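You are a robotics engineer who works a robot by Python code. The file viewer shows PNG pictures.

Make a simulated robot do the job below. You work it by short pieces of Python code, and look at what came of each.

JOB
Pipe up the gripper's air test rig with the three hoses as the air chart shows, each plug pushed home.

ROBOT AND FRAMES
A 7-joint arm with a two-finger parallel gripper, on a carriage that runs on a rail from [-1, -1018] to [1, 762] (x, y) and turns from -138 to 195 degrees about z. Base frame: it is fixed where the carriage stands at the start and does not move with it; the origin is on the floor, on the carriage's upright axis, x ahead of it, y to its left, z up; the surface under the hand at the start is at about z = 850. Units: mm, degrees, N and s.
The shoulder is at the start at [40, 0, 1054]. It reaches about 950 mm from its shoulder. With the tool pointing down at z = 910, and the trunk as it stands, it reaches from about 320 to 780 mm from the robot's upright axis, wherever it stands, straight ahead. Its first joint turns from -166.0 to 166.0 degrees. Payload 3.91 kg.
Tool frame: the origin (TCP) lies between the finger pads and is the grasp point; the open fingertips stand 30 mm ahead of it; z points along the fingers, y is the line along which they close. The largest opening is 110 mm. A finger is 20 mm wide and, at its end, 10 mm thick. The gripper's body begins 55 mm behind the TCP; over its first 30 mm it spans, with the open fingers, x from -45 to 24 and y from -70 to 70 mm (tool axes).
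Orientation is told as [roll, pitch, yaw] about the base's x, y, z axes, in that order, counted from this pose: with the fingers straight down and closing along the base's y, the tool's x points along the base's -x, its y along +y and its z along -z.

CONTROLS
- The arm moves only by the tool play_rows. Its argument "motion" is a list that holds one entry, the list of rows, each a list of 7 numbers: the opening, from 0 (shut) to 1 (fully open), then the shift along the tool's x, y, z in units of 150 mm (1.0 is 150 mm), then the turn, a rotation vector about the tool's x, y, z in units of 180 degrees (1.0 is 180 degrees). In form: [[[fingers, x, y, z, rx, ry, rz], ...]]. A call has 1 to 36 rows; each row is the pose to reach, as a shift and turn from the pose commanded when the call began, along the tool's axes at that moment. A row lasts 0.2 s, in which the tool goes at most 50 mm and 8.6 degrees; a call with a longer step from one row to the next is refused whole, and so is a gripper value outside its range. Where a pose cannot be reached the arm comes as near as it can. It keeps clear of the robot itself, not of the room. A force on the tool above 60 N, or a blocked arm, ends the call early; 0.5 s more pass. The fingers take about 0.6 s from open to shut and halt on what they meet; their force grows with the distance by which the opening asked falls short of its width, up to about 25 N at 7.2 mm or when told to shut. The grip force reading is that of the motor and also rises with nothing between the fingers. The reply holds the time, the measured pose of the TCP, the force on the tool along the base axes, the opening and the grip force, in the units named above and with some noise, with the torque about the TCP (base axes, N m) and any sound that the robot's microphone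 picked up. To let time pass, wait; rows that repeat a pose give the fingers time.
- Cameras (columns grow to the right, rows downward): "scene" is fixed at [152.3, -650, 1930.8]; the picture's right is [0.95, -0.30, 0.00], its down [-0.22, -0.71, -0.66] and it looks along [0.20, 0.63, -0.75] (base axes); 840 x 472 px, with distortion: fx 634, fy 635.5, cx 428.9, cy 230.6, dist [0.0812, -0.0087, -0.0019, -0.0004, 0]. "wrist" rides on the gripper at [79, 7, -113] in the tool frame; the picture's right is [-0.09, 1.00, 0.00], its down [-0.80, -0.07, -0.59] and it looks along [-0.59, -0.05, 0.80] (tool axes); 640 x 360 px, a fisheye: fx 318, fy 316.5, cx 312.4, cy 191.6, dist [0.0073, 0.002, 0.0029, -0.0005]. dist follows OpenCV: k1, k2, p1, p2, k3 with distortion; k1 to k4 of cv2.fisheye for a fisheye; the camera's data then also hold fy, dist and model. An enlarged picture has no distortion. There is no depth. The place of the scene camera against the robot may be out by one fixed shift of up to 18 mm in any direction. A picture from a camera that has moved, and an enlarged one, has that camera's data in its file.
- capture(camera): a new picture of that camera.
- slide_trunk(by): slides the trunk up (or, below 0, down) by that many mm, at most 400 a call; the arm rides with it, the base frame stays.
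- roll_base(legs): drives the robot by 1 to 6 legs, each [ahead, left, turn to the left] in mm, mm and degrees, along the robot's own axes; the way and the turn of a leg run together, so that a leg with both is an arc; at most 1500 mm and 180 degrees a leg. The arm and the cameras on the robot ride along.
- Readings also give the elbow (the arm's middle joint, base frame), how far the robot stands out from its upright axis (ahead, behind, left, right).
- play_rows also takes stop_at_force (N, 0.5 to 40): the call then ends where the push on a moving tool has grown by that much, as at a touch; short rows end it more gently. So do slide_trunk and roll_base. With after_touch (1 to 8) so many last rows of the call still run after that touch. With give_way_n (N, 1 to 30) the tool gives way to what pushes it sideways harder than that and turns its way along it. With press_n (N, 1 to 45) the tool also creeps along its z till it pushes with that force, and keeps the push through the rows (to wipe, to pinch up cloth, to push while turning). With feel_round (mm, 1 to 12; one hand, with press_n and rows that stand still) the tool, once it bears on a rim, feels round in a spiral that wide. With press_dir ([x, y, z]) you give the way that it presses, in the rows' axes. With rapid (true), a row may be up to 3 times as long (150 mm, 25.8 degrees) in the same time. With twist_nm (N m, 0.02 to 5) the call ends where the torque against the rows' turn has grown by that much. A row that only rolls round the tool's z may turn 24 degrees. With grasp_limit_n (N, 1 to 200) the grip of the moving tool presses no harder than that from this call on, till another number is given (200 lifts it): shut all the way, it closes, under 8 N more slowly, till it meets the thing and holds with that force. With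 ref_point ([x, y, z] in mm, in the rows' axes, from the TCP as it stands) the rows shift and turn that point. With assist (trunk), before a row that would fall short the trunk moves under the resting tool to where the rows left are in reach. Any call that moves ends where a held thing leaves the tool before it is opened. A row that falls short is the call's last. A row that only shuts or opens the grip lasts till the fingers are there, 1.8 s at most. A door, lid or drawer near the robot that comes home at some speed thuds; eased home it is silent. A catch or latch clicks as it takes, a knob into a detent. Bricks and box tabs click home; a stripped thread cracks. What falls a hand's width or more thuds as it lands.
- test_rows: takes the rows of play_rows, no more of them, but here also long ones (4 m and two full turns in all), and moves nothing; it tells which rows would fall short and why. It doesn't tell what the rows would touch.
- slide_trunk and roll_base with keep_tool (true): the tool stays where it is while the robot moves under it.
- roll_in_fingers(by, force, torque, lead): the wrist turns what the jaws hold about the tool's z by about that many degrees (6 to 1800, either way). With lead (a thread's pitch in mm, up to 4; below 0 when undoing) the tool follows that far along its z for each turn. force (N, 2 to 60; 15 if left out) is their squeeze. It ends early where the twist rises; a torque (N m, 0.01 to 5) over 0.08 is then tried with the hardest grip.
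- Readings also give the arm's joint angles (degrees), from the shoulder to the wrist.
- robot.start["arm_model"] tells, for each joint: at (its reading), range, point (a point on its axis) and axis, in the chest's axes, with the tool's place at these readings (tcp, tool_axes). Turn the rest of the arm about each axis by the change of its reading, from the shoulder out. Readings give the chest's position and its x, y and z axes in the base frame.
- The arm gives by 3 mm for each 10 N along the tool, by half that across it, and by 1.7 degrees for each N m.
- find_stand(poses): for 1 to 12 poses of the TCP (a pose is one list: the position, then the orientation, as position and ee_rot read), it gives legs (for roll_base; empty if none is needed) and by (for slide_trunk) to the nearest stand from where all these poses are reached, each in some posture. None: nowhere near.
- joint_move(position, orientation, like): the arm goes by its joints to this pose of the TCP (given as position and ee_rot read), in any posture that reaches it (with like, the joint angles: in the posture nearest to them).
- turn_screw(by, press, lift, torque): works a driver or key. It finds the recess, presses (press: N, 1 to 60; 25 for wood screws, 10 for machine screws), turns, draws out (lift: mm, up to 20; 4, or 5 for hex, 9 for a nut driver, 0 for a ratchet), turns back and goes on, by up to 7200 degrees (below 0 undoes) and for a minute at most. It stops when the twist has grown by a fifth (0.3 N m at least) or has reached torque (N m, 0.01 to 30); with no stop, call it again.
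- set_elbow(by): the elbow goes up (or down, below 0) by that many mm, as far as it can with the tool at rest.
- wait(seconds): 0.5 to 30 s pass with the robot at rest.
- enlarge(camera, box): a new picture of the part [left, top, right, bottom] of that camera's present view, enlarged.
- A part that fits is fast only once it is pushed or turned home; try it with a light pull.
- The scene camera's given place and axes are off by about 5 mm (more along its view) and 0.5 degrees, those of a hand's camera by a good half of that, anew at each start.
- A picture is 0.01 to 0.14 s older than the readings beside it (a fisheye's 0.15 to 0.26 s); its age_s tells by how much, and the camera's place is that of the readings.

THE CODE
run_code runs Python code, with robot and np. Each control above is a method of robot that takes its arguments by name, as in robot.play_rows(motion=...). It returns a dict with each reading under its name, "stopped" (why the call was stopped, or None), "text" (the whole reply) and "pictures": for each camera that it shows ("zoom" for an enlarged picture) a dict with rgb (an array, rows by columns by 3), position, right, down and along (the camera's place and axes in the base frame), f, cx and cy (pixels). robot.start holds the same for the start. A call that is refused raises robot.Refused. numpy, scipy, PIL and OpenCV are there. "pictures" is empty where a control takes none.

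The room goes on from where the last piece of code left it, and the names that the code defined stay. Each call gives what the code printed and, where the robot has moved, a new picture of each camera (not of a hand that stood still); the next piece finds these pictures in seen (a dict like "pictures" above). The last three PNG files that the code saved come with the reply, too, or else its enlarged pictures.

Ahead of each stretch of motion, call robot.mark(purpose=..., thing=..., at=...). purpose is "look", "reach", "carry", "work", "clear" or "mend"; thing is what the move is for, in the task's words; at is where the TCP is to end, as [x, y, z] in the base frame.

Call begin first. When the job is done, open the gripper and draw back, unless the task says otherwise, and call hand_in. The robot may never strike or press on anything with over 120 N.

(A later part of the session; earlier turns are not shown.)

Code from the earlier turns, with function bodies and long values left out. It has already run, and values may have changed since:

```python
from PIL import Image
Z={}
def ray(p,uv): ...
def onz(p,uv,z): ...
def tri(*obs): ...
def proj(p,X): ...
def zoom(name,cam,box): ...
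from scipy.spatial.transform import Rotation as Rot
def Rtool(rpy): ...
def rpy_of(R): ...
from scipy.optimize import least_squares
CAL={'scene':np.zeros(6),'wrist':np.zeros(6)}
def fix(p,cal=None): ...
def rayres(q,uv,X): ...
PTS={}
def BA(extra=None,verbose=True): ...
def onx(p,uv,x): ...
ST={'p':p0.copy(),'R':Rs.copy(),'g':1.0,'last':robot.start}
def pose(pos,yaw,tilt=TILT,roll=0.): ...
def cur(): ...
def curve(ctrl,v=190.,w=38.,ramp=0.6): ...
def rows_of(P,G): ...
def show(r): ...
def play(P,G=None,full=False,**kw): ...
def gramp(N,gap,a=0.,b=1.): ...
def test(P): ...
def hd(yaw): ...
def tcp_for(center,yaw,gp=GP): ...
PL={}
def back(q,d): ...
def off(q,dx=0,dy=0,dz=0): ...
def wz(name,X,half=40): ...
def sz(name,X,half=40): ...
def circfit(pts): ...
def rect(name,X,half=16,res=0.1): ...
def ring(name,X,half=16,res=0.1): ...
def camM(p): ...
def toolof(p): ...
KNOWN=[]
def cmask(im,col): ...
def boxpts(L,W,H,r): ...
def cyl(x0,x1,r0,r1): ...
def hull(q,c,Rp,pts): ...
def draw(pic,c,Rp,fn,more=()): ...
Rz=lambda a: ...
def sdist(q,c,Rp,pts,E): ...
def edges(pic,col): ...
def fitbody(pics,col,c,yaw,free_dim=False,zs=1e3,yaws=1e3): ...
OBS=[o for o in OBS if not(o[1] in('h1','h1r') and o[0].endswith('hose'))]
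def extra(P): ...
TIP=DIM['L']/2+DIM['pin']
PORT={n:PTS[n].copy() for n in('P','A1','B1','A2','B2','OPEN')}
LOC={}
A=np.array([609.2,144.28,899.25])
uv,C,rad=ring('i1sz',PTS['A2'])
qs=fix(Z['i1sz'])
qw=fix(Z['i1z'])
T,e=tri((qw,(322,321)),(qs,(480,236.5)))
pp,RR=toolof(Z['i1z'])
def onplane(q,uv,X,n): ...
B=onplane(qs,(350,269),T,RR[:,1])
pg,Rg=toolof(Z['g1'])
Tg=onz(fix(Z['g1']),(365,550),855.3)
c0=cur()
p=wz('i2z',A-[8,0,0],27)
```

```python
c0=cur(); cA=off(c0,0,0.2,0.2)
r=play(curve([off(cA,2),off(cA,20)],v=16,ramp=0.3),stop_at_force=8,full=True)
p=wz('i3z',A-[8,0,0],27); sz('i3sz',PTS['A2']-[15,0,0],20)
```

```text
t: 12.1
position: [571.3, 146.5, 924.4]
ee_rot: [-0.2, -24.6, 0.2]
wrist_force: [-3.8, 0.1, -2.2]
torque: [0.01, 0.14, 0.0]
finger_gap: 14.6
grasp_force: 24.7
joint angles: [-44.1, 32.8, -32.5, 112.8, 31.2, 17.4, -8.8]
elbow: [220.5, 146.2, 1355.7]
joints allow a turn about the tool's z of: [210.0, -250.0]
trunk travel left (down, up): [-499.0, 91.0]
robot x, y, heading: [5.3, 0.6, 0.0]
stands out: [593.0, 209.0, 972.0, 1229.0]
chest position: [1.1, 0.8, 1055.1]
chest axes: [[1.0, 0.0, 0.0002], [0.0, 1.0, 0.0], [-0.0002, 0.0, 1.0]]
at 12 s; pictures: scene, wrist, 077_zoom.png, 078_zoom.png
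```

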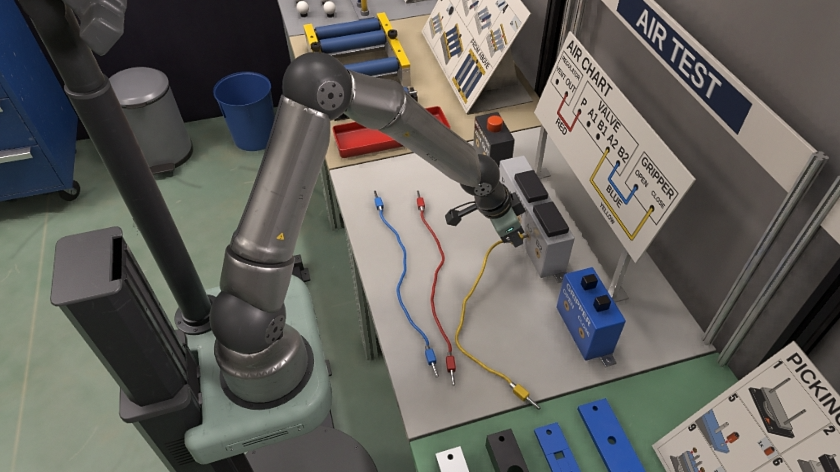

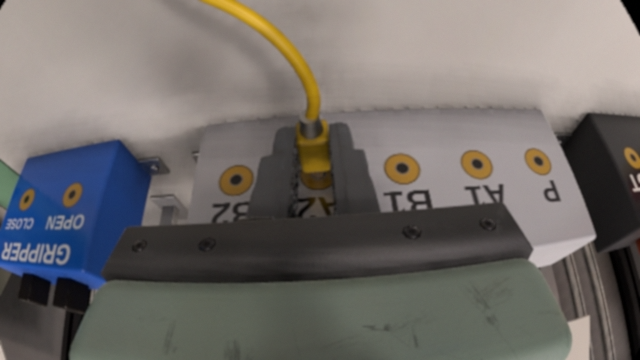

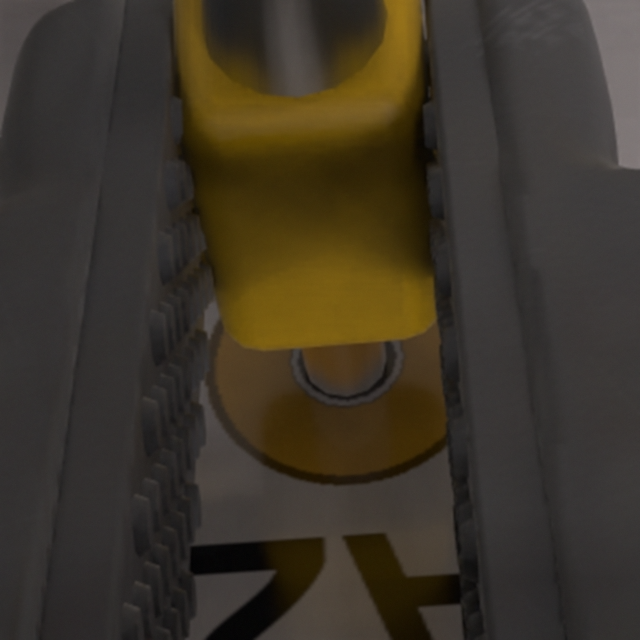

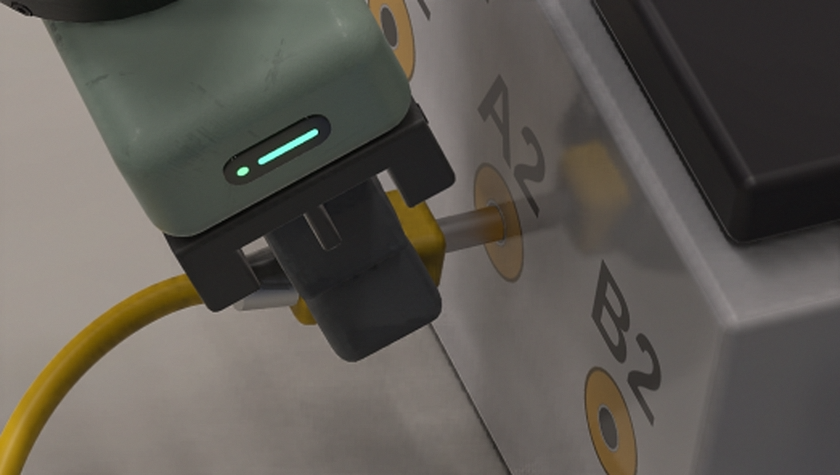

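```python
c0=cur()
r=play(curve([off(c0,3,0,-0.3),off(c0,14.5,0,-0.3)],v=9,ramp=0.3),stop_at_force=16,full=True)
p=wz('i4z',A-[8,0,0],35); sz('i4sz',PTS['A2']-[15,0,0],20)
```

```text
t: 14.5
position: [583.3, 145.3, 924.0]
ee_rot: [0.1, -24.3, 0.1]
wrist_force: [-12.5, 1.9, 1.7]
torque: [0.04, 0.15, 0.02]
finger_gap: 14.6
grasp_force: 24.5
joint angles: [-42.8, 34.0, -31.9, 110.5, 31.3, 18.6, -9.0]
elbow: [231.0, 147.9, 1354.4]
joints allow a turn about the tool's z of: [210.0, -240.0]
trunk travel left (down, up): [-499.0, 91.0]
robot x, y, heading: [5.3, 0.6, 0.0]
stands out: [604.0, 209.0, 972.0, 1229.0]
chest position: [-0.8, -0.6, 1054.0]
chest axes: [[1.0, 0.0001, 0.0009], [-0.0001, 1.0, -0.0001], [-0.0009, 0.0001, 1.0]]
at 15 s; pictures: scene, wrist, 082_zoom.png, 083_zoom.png
```

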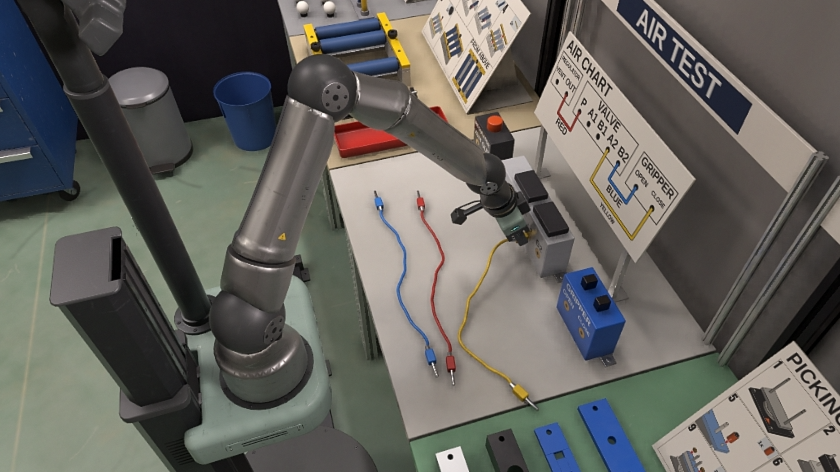

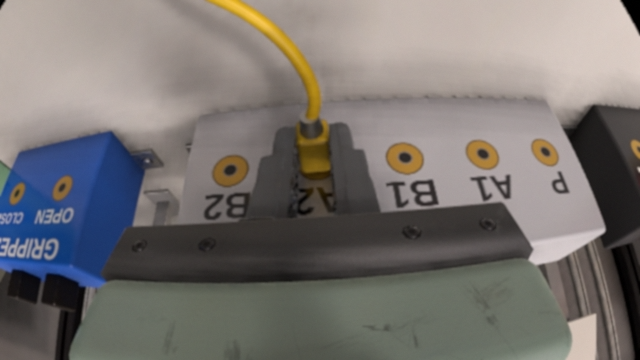

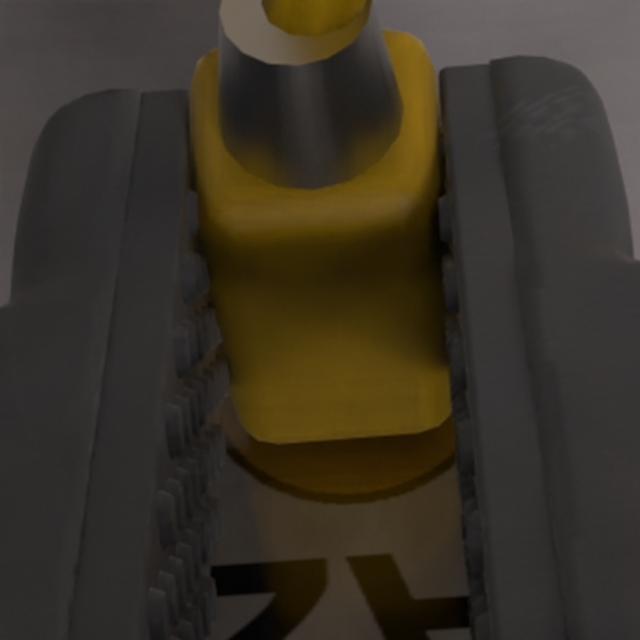

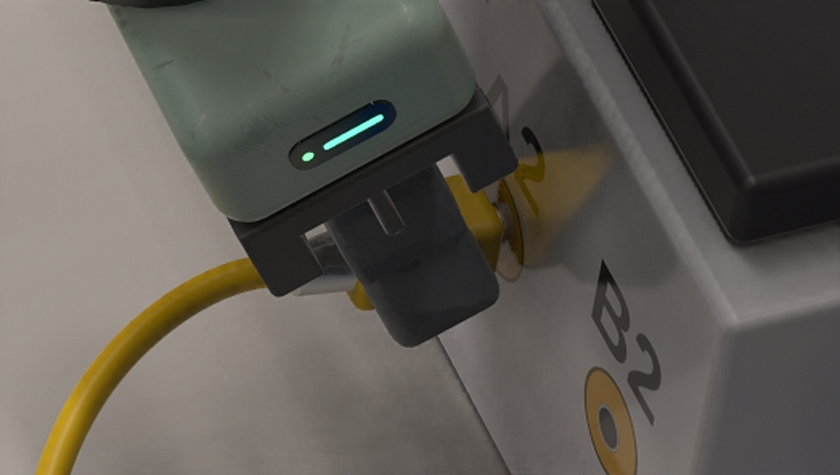

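```python
c0=cur()
r=play([off(c0,0.7),off(c0,1.4),off(c0,2.0)],stop_at_force=16,full=True)
p=wz('i5z',A-[8,0,0],35); sz('i5sz',PTS['A2']-[15,0,0],20)
```

```text
t: 15.3
position: [584.1, 146.2, 923.7]
ee_rot: [-0.1, -24.3, 0.1]
wrist_force: [-14.5, 0.8, -0.9]
torque: [0.01, 0.21, 0.05]
finger_gap: 14.6
grasp_force: 25.2
joint angles: [-42.8, 34.2, -32.0, 110.1, 31.1, 19.0, -8.9]
elbow: [230.5, 148.0, 1349.1]
joints allow a turn about the tool's z of: [210.0, -240.0]
trunk travel left (down, up): [-499.0, 91.0]
robot x, y, heading: [5.3, 0.6, 0.0]
stands out: [605.0, 209.0, 972.0, 1229.0]
chest position: [-0.9, -0.6, 1054.0]
chest axes: [[1.0, 0.0, 0.0009], [0.0, 1.0, -0.0001], [-0.0009, 0.0001, 1.0]]
heard: snap
at 15 s; pictures: scene, wrist, 087_zoom.png, 088_zoom.png
```

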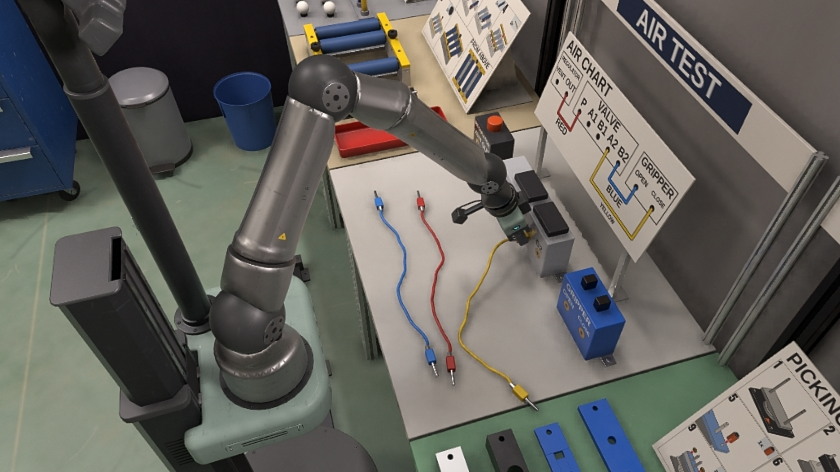

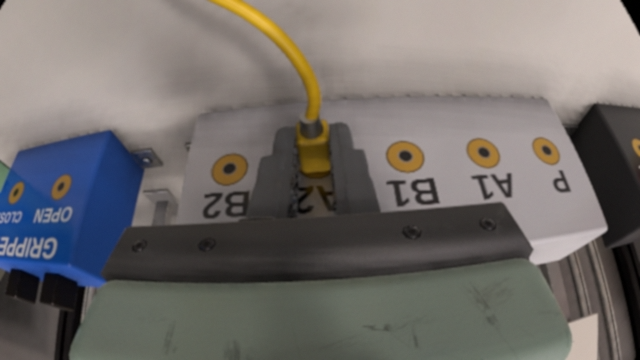

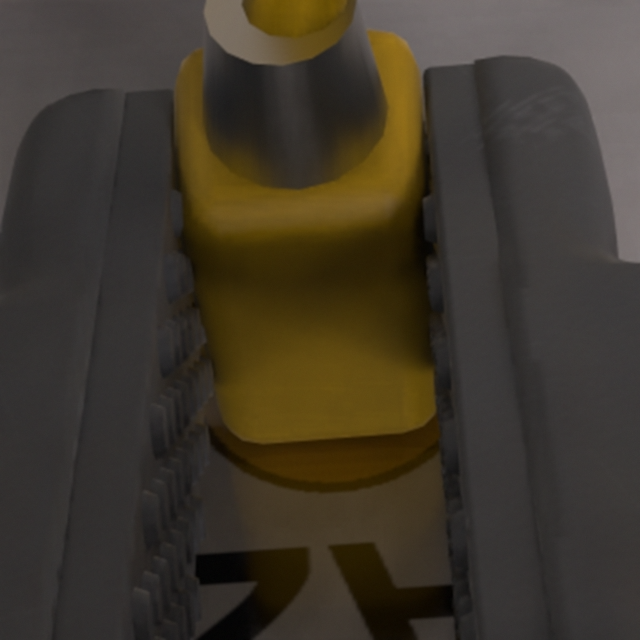

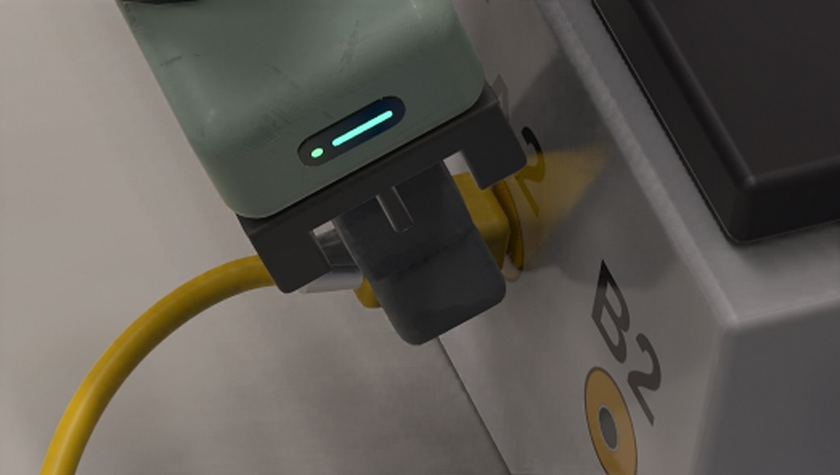

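```python
c0=cur(); print(c0)
robot.mark(purpose='work',thing='light pull on yellow hose plug in A2',at=(c0[:3]-[4.4,0,0]).round().tolist())
r=play([off(c0,-1.8),off(c0,-3.5),off(c0,-4.4),off(c0,-4.4)],full=True)
p=wz('i6z',A-[8,0,0],35); sz('i6sz',PTS['A2']-[15,0,0],20)
zoom('yN2','scene',[480,365,570,420]);
```

```text
[588.2  144.72 923.08   0.   -25.     0.  ]
t: 16.2
position: [584.0, 146.2, 923.5]
ee_rot: [0.0, -24.5, 0.1]
wrist_force: [-5.3, 2.4, -2.3]
torque: [0.05, 0.14, 0.06]
finger_gap: 14.6
grasp_force: 24.9
joint angles: [-42.8, 34.0, -31.9, 110.5, 31.2, 18.4, -8.9]
elbow: [228.3, 145.3, 1353.1]
joints allow a turn about the tool's z of: [210.0, -240.0]
trunk travel left (down, up): [-499.0, 91.0]
robot x, y, heading: [5.3, 0.6, 0.0]
stands out: [605.0, 209.0, 972.0, 1229.0]
chest position: [-0.7, 0.0, 1053.4]
chest axes: [[1.0, -0.0001, 0.0002], [0.0001, 1.0, -0.0001], [-0.0002, 0.0001, 1.0]]
at 16 s; pictures: scene, wrist, 092_zoom.png, 093_zoom.png, 094_zoom.png
```

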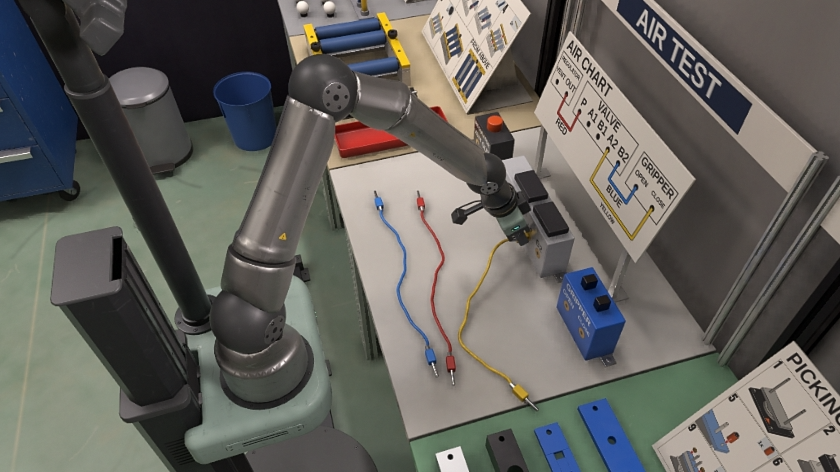

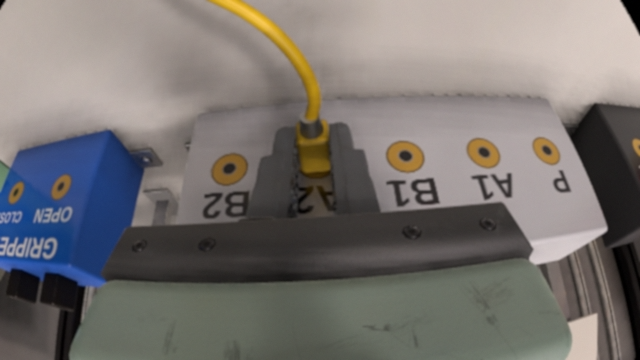

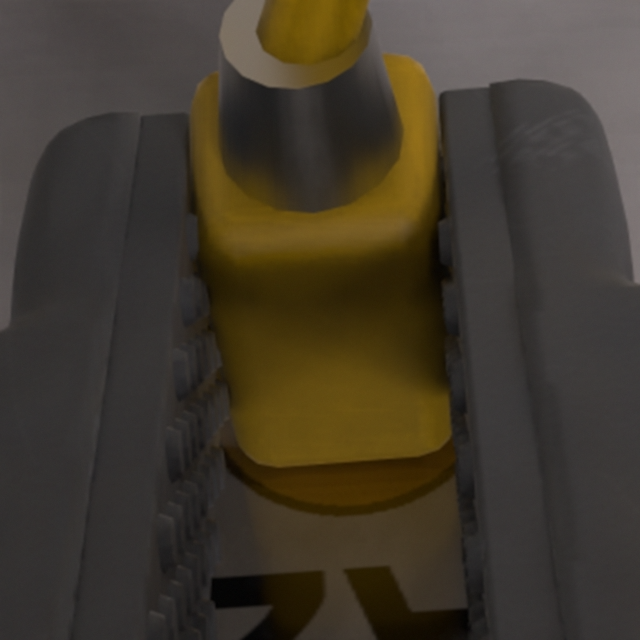

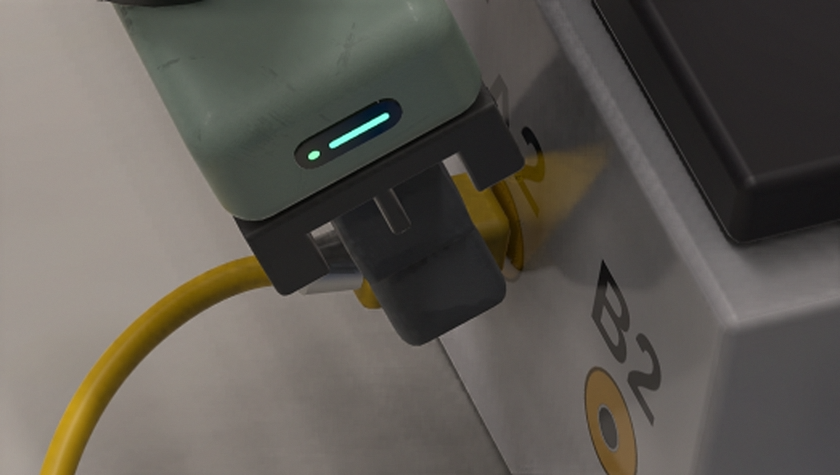

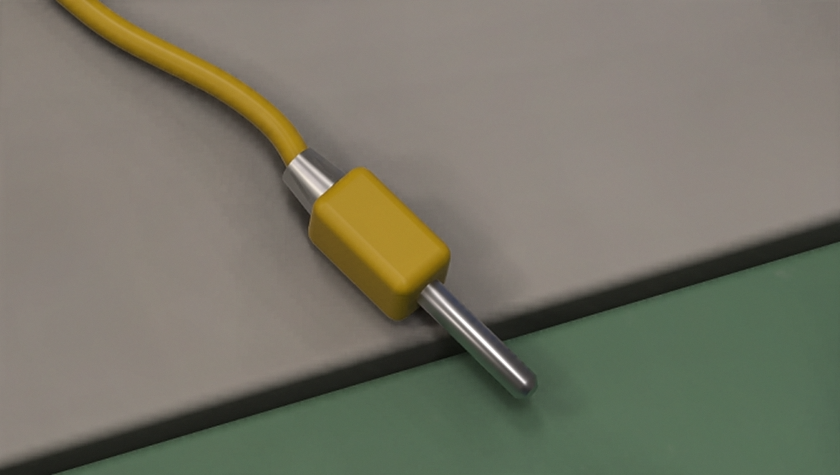

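```python
c0=cur()
r=play([off(c0,-1.3),off(c0,-2.6),off(c0,-3.5),off(c0,-3.5)],full=True)
sz('i7sz',PTS['A2']-[15,0,0],20)
q=fix(Z['yN2']); a=onz(q,(295,163),855.3); b=onz(q,(528,388),855.3); yaw=np.degrees(np.arctan2(*(b-a)[1::-1])); print(a,b,yaw,np.linalg.norm(b-a))
x,e=fitbody(['yN2'],'y',a+hd(yaw)*23.7,yaw,zs=0.01);print(x,e)
draw('yN2',x[:3],Rz(x[3]),'a.png');Image.fromarray(Z['i7sz']['rgb']).save('b.png')
```

```text
t: 17.1
position: [583.9, 146.1, 923.3]
ee_rot: [0.0, -24.7, 0.1]
wrist_force: [2.2, 1.9, -2.7]
torque: [0.07, 0.07, 0.08]
finger_gap: 14.6
grasp_force: 24.7
joint angles: [-42.8, 33.8, -31.7, 110.9, 31.3, 17.7, -9.1]
elbow: [228.1, 146.2, 1354.0]
joints allow a turn about the tool's z of: [210.0, -240.0]
trunk travel left (down, up): [-499.0, 91.0]
robot x, y, heading: [5.3, 0.6, 0.0]
stands out: [605.0, 209.0, 972.0, 1229.0]
chest position: [-0.2, 0.1, 1053.4]
chest axes: [[1.0, 0.0, -0.0003], [0.0, 1.0, -0.0002], [0.0003, 0.0002, 1.0]]
[ 454.29 -147.08  855.3 ] [ 480.98 -208.94  855.3 ] -66.6673970391147 67.37506436319912
[ 464.01 -169.43  855.3   -66.85   27.4    15.6    15.7     2.6 ] 0.0886499563846155
at 17 s; pictures: scene, wrist, a.png, b.png
```

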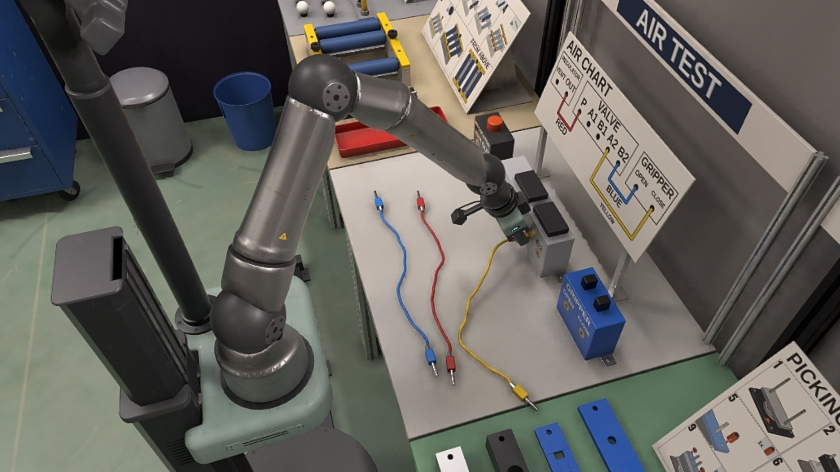

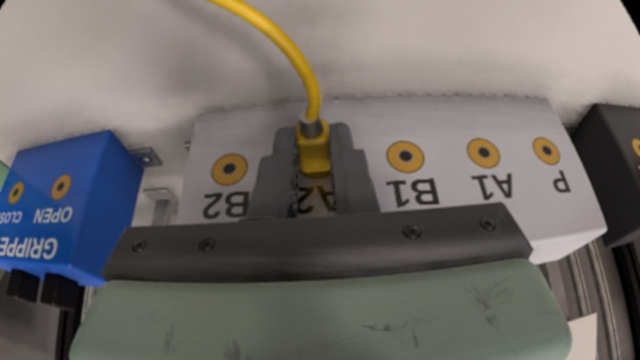

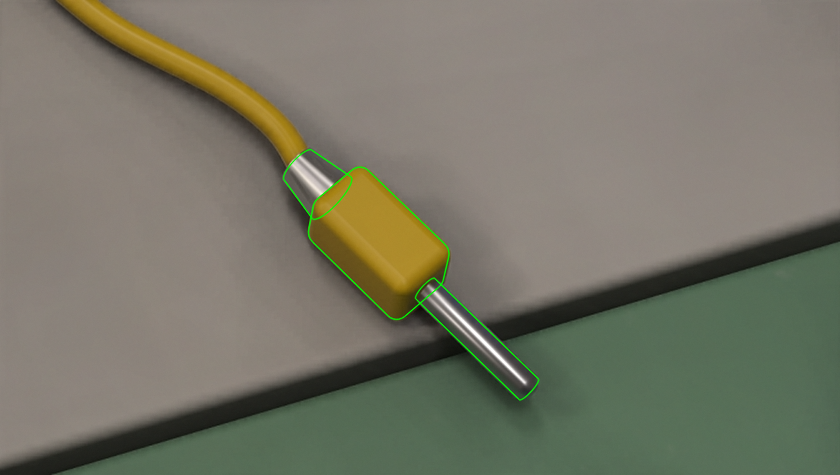

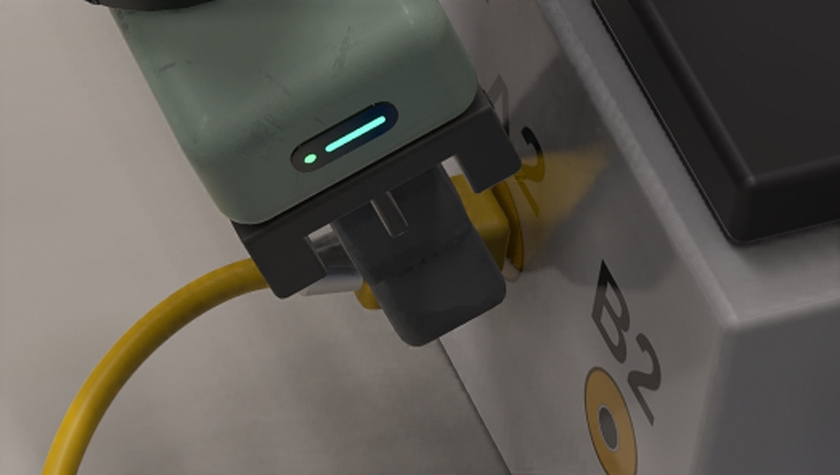

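```python
PL['yN']=(x[:3],x[3])
GP=np.array([-1.5,0,26.3])
def release(thing,gap=36):
    c0=cur(); robot.mark(purpose='clear',thing=thing,at=back(c0,40)[:3].round().tolist())
    return play([c0],[gap/110])
def sync(p):
    a=toolof(p)[0]-cur()[:3]; b=np.array(ST['last']['position'])-cur()[:3]
    print('cmd',cur(),'cam-cmd',a,'read-cmd',b,'rpy',rpy_of(toolof(p)[1]))
g=tcp_for(*PL['yN'],GP); print(g)
release('yellow hose plug in A2')
robot.mark(purpose='reach',thing='yellow hose, second plug',at=g[:3].round().tolist())
c0=cur(); m1=back(c0,55); m2=off(back(c0,100),dx=-15,dy=-40); m2[5]=-10; m3=back(g,120); m3[5]+=5
r=play(curve([m1,m2,m3,back(g,45)],v=170))
p=wz('h2',PL['yN'][0]+hd(PL['yN'][1])*5,50); sync(p)
x,e=fitbody(['h2'],'y',*PL['yN'],zs=0.01);print(x,e)
print(fitbody(['h2'],'y',x[:3],x[3]))
draw('h2',x[:3],Rz(x[3]),'a.png')
Image.fromarray(sz('tmp',PTS['A2']-[15,0,0],25)['rgb']).save('b.png')
```

```text
[ 459.11 -157.96  878.5     0.    -25.    -66.85]
{'t': 18.1, 'stopped': None, 'position': [584.0, 146.1, 923.3], 'ee_rot': [0.0, -24.8, 0.0], 'wrist_force': [0.5, -0.6, -0.2], 'torque': [0.01, 0.02, -0.01], 'finger_gap': 36.0, 'grasp_force': 0.0, 'joint angles': [-42.9, 33.9, -31.8, 110.8, 31.3, 17.7, -8.9]}
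{'t': 22.0, 'stopped': None, 'position': [452.7, -141.0, 920.6], 'ee_rot': [-0.1, -24.9, -66.6], 'wrist_force': [-0.1, -0.1, -0.1], 'torque': [-0.02, 0.01, 0.02], 'finger_gap': 36.0, 'grasp_force': 0.1, 'joint angles': [-41.6, 35.5, -60.6, 129.0, 30.8, 19.4, 28.7]}
cmd [ 451.63 -140.47  919.29    0.    -25.    -66.85] cam-cmd [-0.03  0.39 -0.  ] read-cmd [ 1.07 -0.53  1.31] rpy [ -0.19 -24.71 -66.39]
[ 464.45 -168.95  855.3   -67.1    27.4    15.6    15.7     2.6 ] 0.06347663010289234
(array([ 463.59, -166.36,  857.58,  -67.11,   27.4 ,   15.6 ,   15.7 ,    2.6 ]), np.float64(0.0649547137595429))
at 22 s; pictures: scene, wrist, a.png, b.png
```

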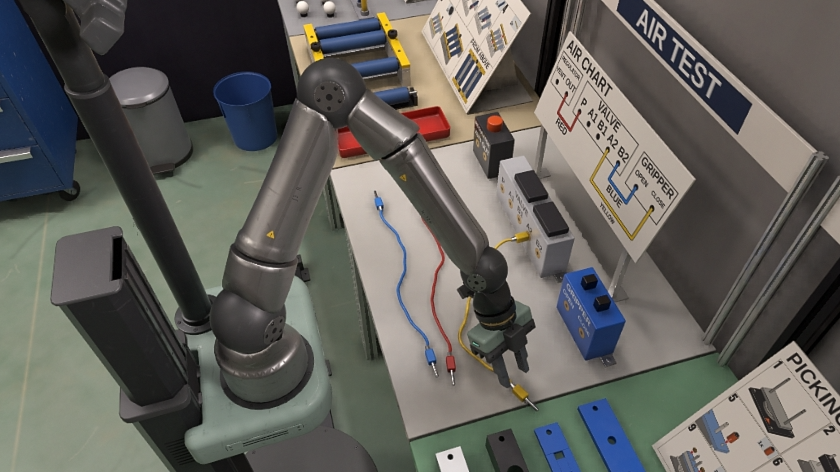

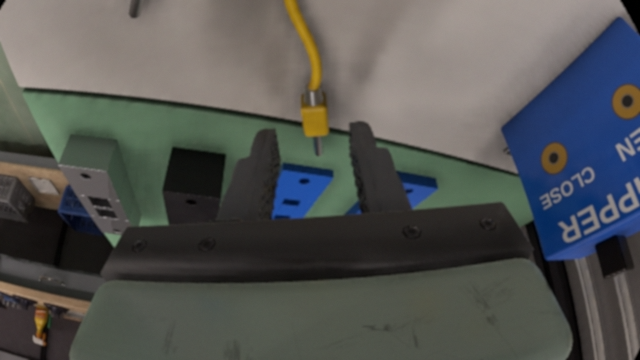

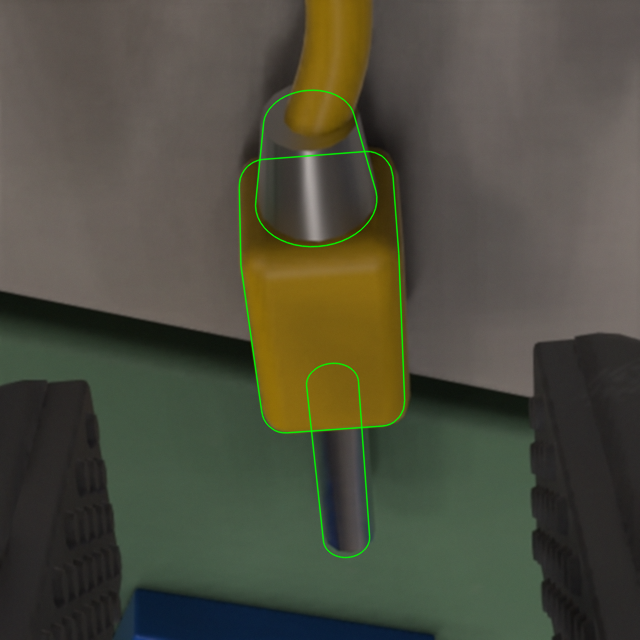

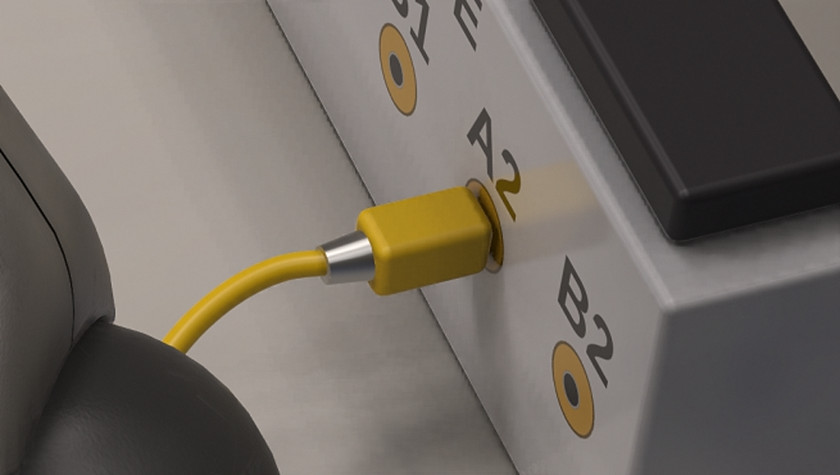

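```python
for n in LOC: OBS.append((n,'i1'+n,LOC[n],0.3))
for n in('OPEN','CLOSE'):
    wz('h2'+n,PORT[n]+[0,0,1],30); uv,C,rad=ring('h2'+n,PORT[n]+[0,0,1],half=18); print(n,C,rad); OBS.append((n,'h2'+n,uv,0.3))
for n,pic in(('CLOSE','s_grip'),('OUT','s_reg')):
    uv,C,rad=ring(pic,PORT[n]);print(n,C,rad);OBS.append((n,pic,uv,0.3))
OBS+=[('yN c','h2',tuple(proj(fix(Z['h2']),x[:3])[0]),0.4),('yN c','yN2',tuple(proj(fix(Z['yN2']),PL['yN'][0])[0]),0.4)]
for pic in('h1','w_valve','s_far'):
    xx,e=fitbody([pic],'y',np.array([507,295.5,855.3]),85,zs=0.01); print(pic,xx[:4],e); OBS.append(('yF c',pic,tuple(proj(fix(Z[pic]),xx[:3])[0]),0.4))
STD={}
def skey(p): return tuple(np.round(p['position'],1))
def fix2(p,cal,std):
    q=fix(p,cal)
    if p['cam']=='wrist' and skey(p) in std:
        d=std[skey(p)]; t=toolof(p)[0]; R=Rot.from_rotvec(np.radians(d[3:])).as_matrix()
        q['position']=t+d[:3]+R@(q['position']-t)
        for k in('right','down','along'): q[k]=R@q[k]
    return q
def BA2():
    names=sorted({o[0] for o in OBS if sum(1 for p in OBS if p[0]==o[0])>1})
    pics={o[1] for o in OBS}; keys=sorted({skey(Z[n]) for n in pics if Z[n]['cam']=='wrist'})
    x0=np.concatenate([CAL['scene'],CAL['wrist']]+[tri(*[(fix(Z[o[1]]),o[2]) for o in OBS if o[0]==n])[0] for n in names]+[np.zeros(6*len(keys))]); k0=12+3*len(names)
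    def f(x):
        cal={'scene':x[:6],'wrist':x[6:12]}; P={n:x[12+3*i:15+3*i] for i,n in enumerate(names)}
        std={k:x[k0+6*i:k0+6*i+6] for i,k in enumerate(keys)}
        Q={n:fix2(Z[n],cal,std) for n in pics}
        r=[x[:3]/11,x[3:6]/0.4,x[6:9]/2.5,x[9:12]/0.3]+[d/np.array([.7]*3+[.15]*3) for d in std.values()]
        r+=[rayres(Q[pic],uv,P[n])/s for n,pic,uv,s in OBS if n in P]
        r+=[rayres(fix(Z[pic],cal),uv,X)/s for X,pic,uv,s in KNOWN]
        h=np.array([P[n][2] for n in P if ' ' in n]); g=np.array([P[n] for n in PORT])
        r+=[(h-h.mean())/0.5,[(h.mean()-855.5)/0.8],(g[:,2]-g[:,2].mean())/0.1,(g[:5,0]-g[:5,0].mean())/0.2,(np.diff(g[:5,1])+50)/0.2]
        return np.concatenate(r)
    s=least_squares(f,x0,loss='soft_l1',max_nfev=12)
    print('cost',s.cost,s.x[:12])
    for i,k in enumerate(keys): print(np.array(k),s.x[k0+6*i:k0+6*i+6]); STD[k]=s.x[k0+6*i:k0+6*i+6]
    P={n:s.x[12+3*i:15+3*i] for i,n in enumerate(names)}
    for n in P: print(n,P[n])
    return s.x[:12],P
c12,P2=BA2()
```

```text
OPEN [609.33 -41.73 898.13] 10.845364532856015
CLOSE [ 609.   -105.98  898.07] 10.77903495205564
CLOSE [ 609.   -107.71  896.73] 10.21799783886136
OUT [609.   410.9  896.25] 10.94810873200271
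h1 [507.5  294.19 855.3   84.66] 0.09388132737690391
w_valve [506.88 295.99 855.3   84.9 ] 0.051321825667980325
s_far [506.83 295.17 855.3   84.04] 0.18341492891430566
cost 16.09400769915011 [-4.68  5.95  9.28  0.04 -0.36 -0.09 -0.05  4.18 -2.08 -0.05 -0.2  -0.15]
[ 266.3  193.8 1329.6] [-0.17  0.16 -0.14  0.1   0.01  0.05]
[410.7 -28.1 988.9] [ 0.06 -0.77 -0.23 -0.01 -0.01 -0.1 ]
[422.6 151.3 989.5] [-0.86  0.78 -1.18 -0.1   0.05 -0.01]
[483.9 148.2 992.6] [-0.2  -0.06  1.38  0.03  0.    0.01]
[488.9 165.1 947.9] [ 0.39 -0.34  0.32 -0.   -0.02 -0.02]
A1 [608.46 245.11 897.77]
A2 [608.51 145.05 897.79]
B1 [608.46 195.12 897.78]
B2 [608.5   95.03 897.78]
CLOSE [ 609.01 -107.27  897.75]
OPEN [608.88 -43.05 897.78]
OUT [608.25 409.9  897.8 ]
P [608.48 295.09 897.77]
bF hose [334.62 350.12 855.11]
bF tip [336.33 417.06 855.04]
bN hose [331.76 -25.88 855.38]
bN tip [329.72 -93.36 855.19]
rF hose [424.71 320.91 855.06]
rF tip [433.97 387.13 854.94]
rN hose [379.54 -52.19 855.36]
rN tip [ 370.34 -119.08  855.18]
yF c [507.36 295.71 855.13]
yF hose [503.87 272.5  855.1 ]
yF tip [511.51 339.19 854.84]
yN c [ 464.35 -169.08  855.45]
yN hose [ 472.05 -101.95  855.28]
yN tip [ 464.93 -168.95  855.18]
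at 22 s; pictures: 106_zoom.png, 108_zoom.png
```

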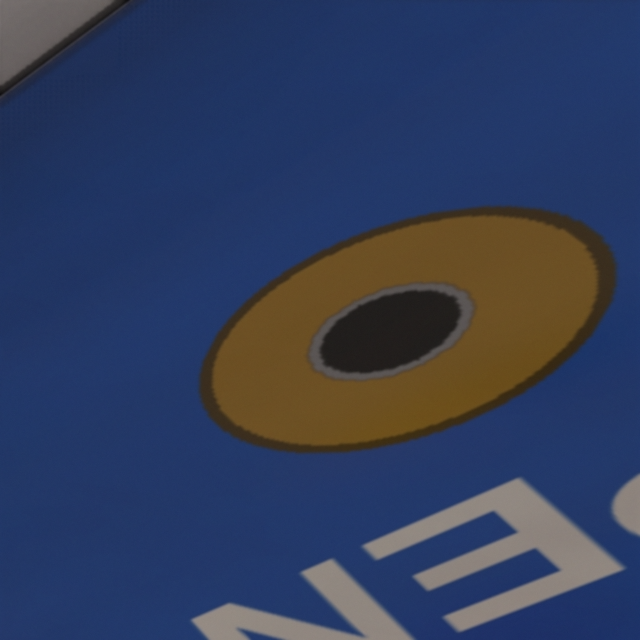

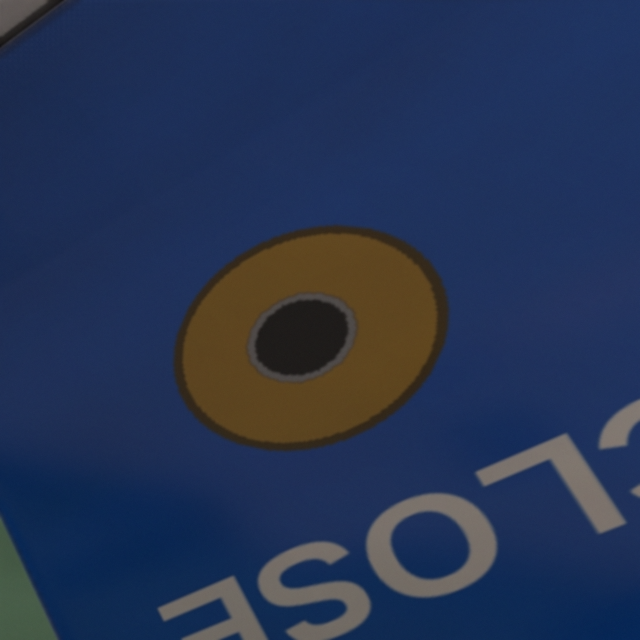

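```python
CAL['scene']=c12[:6].copy();CAL['wrist']=c12[6:].copy()
for n in PORT: PORT[n]=P2[n].copy()
GP=np.array([-1.1,0,27.4])
def grip(c,yaw,thing):
    g=tcp_for([c[0],c[1],855.3],yaw,GP); print('grasp',g)
    robot.mark(purpose='reach',thing=thing,at=g[:3].round().tolist())
    r=play(curve([g],v=90))
    assert np.linalg.norm(r['wrist_force'])<5 and not r['stopped']
    r=play([g],[0.])
    assert 13.5<r['finger_gap']<16
def preins(port,d=7): return off(tcp_for(PORT[port]-[TIP+d,0,0],0,GP),dz=1.0)
grip(P2['yN c'],-67.1,'yellow hose, second plug')
pre=preins('CLOSE')
robot.mark(purpose='carry',thing='yellow hose plug to gripper port CLOSE',at=pre[:3].round().tolist())
c0=cur(); m1=off(c0,dx=8,dy=3,dz=45); m1[5]+=6; m2=off(pre,dx=-18,dy=-8,dz=2); m2[5]=-8
r=play(curve([m1,m2,pre],v=120))
def look(tag,port):
    p=wz(tag+'w',PORT[port]-[10,0,0],27); sync(p)
    s=sz(tag+'s',PORT[port]-[20,0,0],20)
    Image.fromarray(p['rgb']).save('a.png');Image.fromarray(s['rgb']).save('b.png')
look('j1','CLOSE')
```

```text
grasp [ 459.46 -157.5   879.67    0.    -25.    -67.1 ]
{'t': 23.5, 'stopped': None, 'position': [460.3, -157.0, 881.9], 'ee_rot': [0.0, -24.8, -67.1], 'wrist_force': [0.7, -0.2, 1.1], 'torque': [0.01, -0.02, 0.02], 'finger_gap': 36.0, 'grasp_force': 0.0, 'joint angles': [-31.3, 38.5, -50.7, 127.6, 34.4, 13.9, 25.6]}
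{'t': 24.0, 'stopped': None, 'position': [460.8, -156.6, 881.8], 'ee_rot': [0.0, -24.9, -67.1], 'wrist_force': [-0.7, 0.6, 2.1], 'torque': [-0.03, -0.02, -0.06], 'finger_gap': 14.7, 'grasp_force': 25.1, 'joint angles': [-31.1, 38.4, -50.5, 127.6, 34.4, 13.8, 25.5]}
{'t': 27.0, 'stopped': None, 'position': [547.8, -107.4, 924.1], 'ee_rot': [0.1, -25.1, -0.2], 'wrist_force': [-0.6, -0.1, -1.1], 'torque': [-0.02, 0.0, -0.04], 'finger_gap': 14.8, 'grasp_force': 25.4, 'joint angles': [18.4, 25.2, 4.8, 119.8, 21.3, 11.4, -34.3]}
cmd [ 546.23 -107.27  923.12    0.    -25.      0.  ] cam-cmd [-0.54  0.37 -0.11] read-cmd [ 1.57 -0.13  0.98] rpy [  0.15 -25.12  -0.14]
at 27 s; pictures: scene, wrist, a.png, b.png
```

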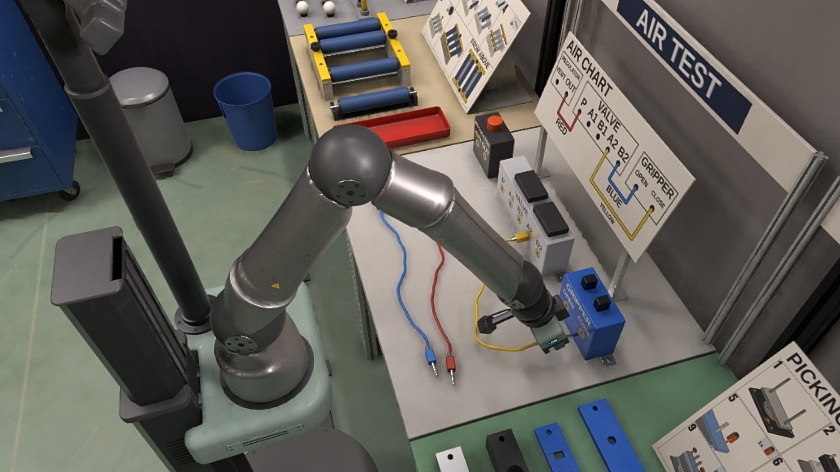

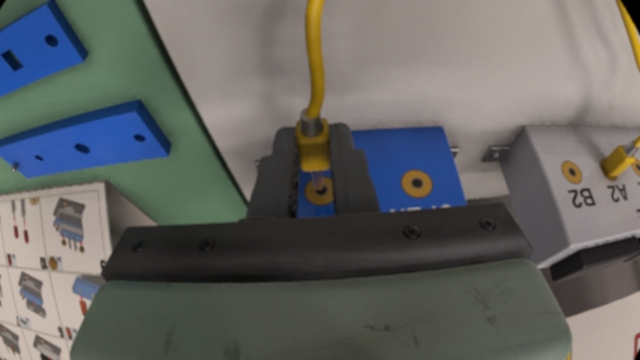

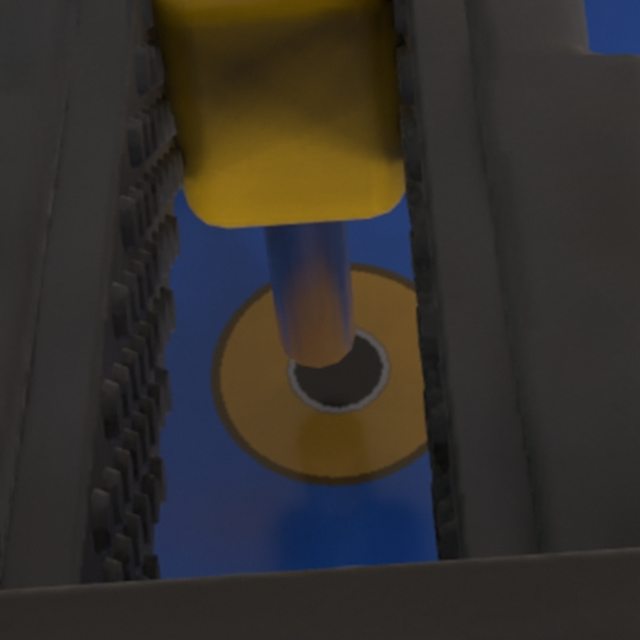

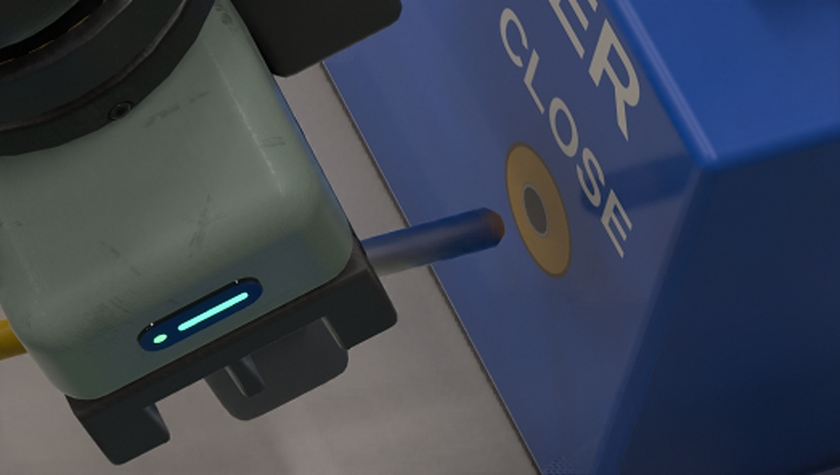

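```python
def anchored(pic,uv,X):
    q=fix(Z[pic]); o,d=ray(q,uv); e=X-o; q['position']=o+e-d*(e@d); return q
def measure(tag,port,hw,tw,hs,ts,bs=None,bw=None):
    X=PORT[port]; qw=anchored(tag+'w',hw,X); qs=anchored(tag+'s',hs,X)
    print('shift w',qw['position']-fix(Z[tag+'w'])['position'],'s',qs['position']-fix(Z[tag+'s'])['position'])
    T,e=tri((qw,tw),(qs,ts)); print('tip-port',T-X,e,'dist from cam',np.linalg.norm(T-qw['position']))
    if bs is not None:
        B=onplane(qs,bs,T,np.array([0,1.,0]));print('pitch',np.degrees(np.arctan2(T[2]-B[2],T[0]-B[0])))
    if bw is not None:
        B=onz(qw,bw,T[2]);print('yaw',np.degrees(np.arctan2(T[1]-B[1],T[0]-B[0])))
    return T-X
D=measure('j1','CLOSE',(339,370),(317,335),(536,209.5),(492,227),(371,258),(305.5,223))
Z['i2w']=Z['i2z'];Z['i2s']=Z['i2sz']
measure('i2','A2',(332,339),(329,322),(497.5,222),(483,230),(350,263),(315,215))
```

```text
shift w [ 0.14 -1.36  0.34] s [0.18 0.1  0.13]
tip-port [-8.56 -1.44  1.13] [0.1, 0.1] dist from cam 199.76057080433935
pitch -1.943345280521988
yaw -1.107534378992452
shift w [ 0.23 -0.07  0.42] s [-0.06  0.1   0.05]
tip-port [-2.82 -0.31 -0.38] [0.3, 0.3] dist from cam 199.63549213453027
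pitch 1.7303098712494036
yaw -0.4148932874576156
at 27 s; pictures: none, as the robot has not moved
```

```python
def insert(D,thing,dyaw=0.,dpitch=0.):
    c0=cur(); tipT=np.array([-39.1,0,45.1]); T=c0[:3]+Rtool(c0[3:])@tipT
    c1=c0.copy(); c1[5]+=dyaw; c1[4]+=dpitch; c1[:3]=T-Rtool(c1[3:])@tipT
    m=off(c1,-D[0],-D[1],-D[2]-0.15)   # tip at the mouth
    robot.mark(purpose='work',thing=thing,at=off(m,31)[:3].round().tolist())
    r=play(curve([off(m,min(-4.5,D[0]*0.7)),off(m,-1),off(m,17)],v=16,ramp=0.3),stop_at_force=8)
    if r['stopped']: return False
    r=play(curve([off(m,34.5)],v=11,ramp=0.3),stop_at_force=22,full=True)
    return 'snap' in r['text'] and not r['stopped']
def tug(thing):
    c0=cur(); d=(-ST['last']['wrist_force'][0]+4)/2.1
    d=float(np.clip(d,5,11))
    robot.mark(purpose='work',thing='light pull on '+thing,at=(c0[:3]-[4,0,0]).round().tolist())
    return play([off(c0,-d*s) for s in(.25,.6,.87,1,1)])
ok=insert(D,'push yellow hose plug home in gripper port CLOSE',dyaw=0.6)
print(ok)
if ok: tug('yellow hose plug in CLOSE')
look('j2','CLOSE')
```

```text
{'t': 29.3, 'stopped': None, 'position': [571.3, -106.6, 923.5], 'ee_rot': [0.1, -24.9, 0.6], 'wrist_force': [-4.4, -2.1, 0.5], 'torque': [0.0, 0.05, -0.06], 'finger_gap': 14.8, 'grasp_force': 25.8, 'joint angles': [16.0, 27.8, 2.9, 115.1, 20.1, 13.8, -32.9]}
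t: 31.5
position: [584.0, -106.4, 924.1]
ee_rot: [0.2, -24.4, 0.6]
wrist_force: [-13.5, -0.2, 1.2]
torque: [-0.02, 0.21, -0.05]
finger_gap: 14.8
grasp_force: 24.7
joint angles: [14.4, 29.4, 1.4, 112.0, 19.4, 15.8, -31.5]
elbow: [253.4, -55.4, 1367.6]
joints allow a turn about the tool's z of: [240.0, -220.0]
trunk travel left (down, up): [-499.0, 91.0]
robot x, y, heading: [5.3, 0.6, 0.0]
stands out: [606.0, 209.0, 972.0, 1229.0]
chest position: [-1.1, 0.2, 1054.8]
chest axes: [[1.0, -0.0001, 0.001], [0.0001, 1.0, 0.0], [-0.001, 0.0, 1.0]]
heard: snap
True
{'t': 32.6, 'stopped': None, 'position': [584.4, -107.2, 922.7], 'ee_rot': [0.0, -25.2, 0.4], 'wrist_force': [4.2, -2.0, -0.9], 'torque': [-0.01, -0.05, -0.03], 'finger_gap': 14.8, 'grasp_force': 25.3, 'joint angles': [15.1, 29.0, 2.3, 112.9, 19.8, 14.3, -32.0]}
cmd [ 580.96 -106.41  921.83    0.    -25.      0.6 ] cam-cmd [ 1.49  0.25 -1.55] read-cmd [ 3.44 -0.79  0.87] rpy [ -0.14 -25.19   0.73]
at 33 s; pictures: scene, wrist, a.png, b.png
```

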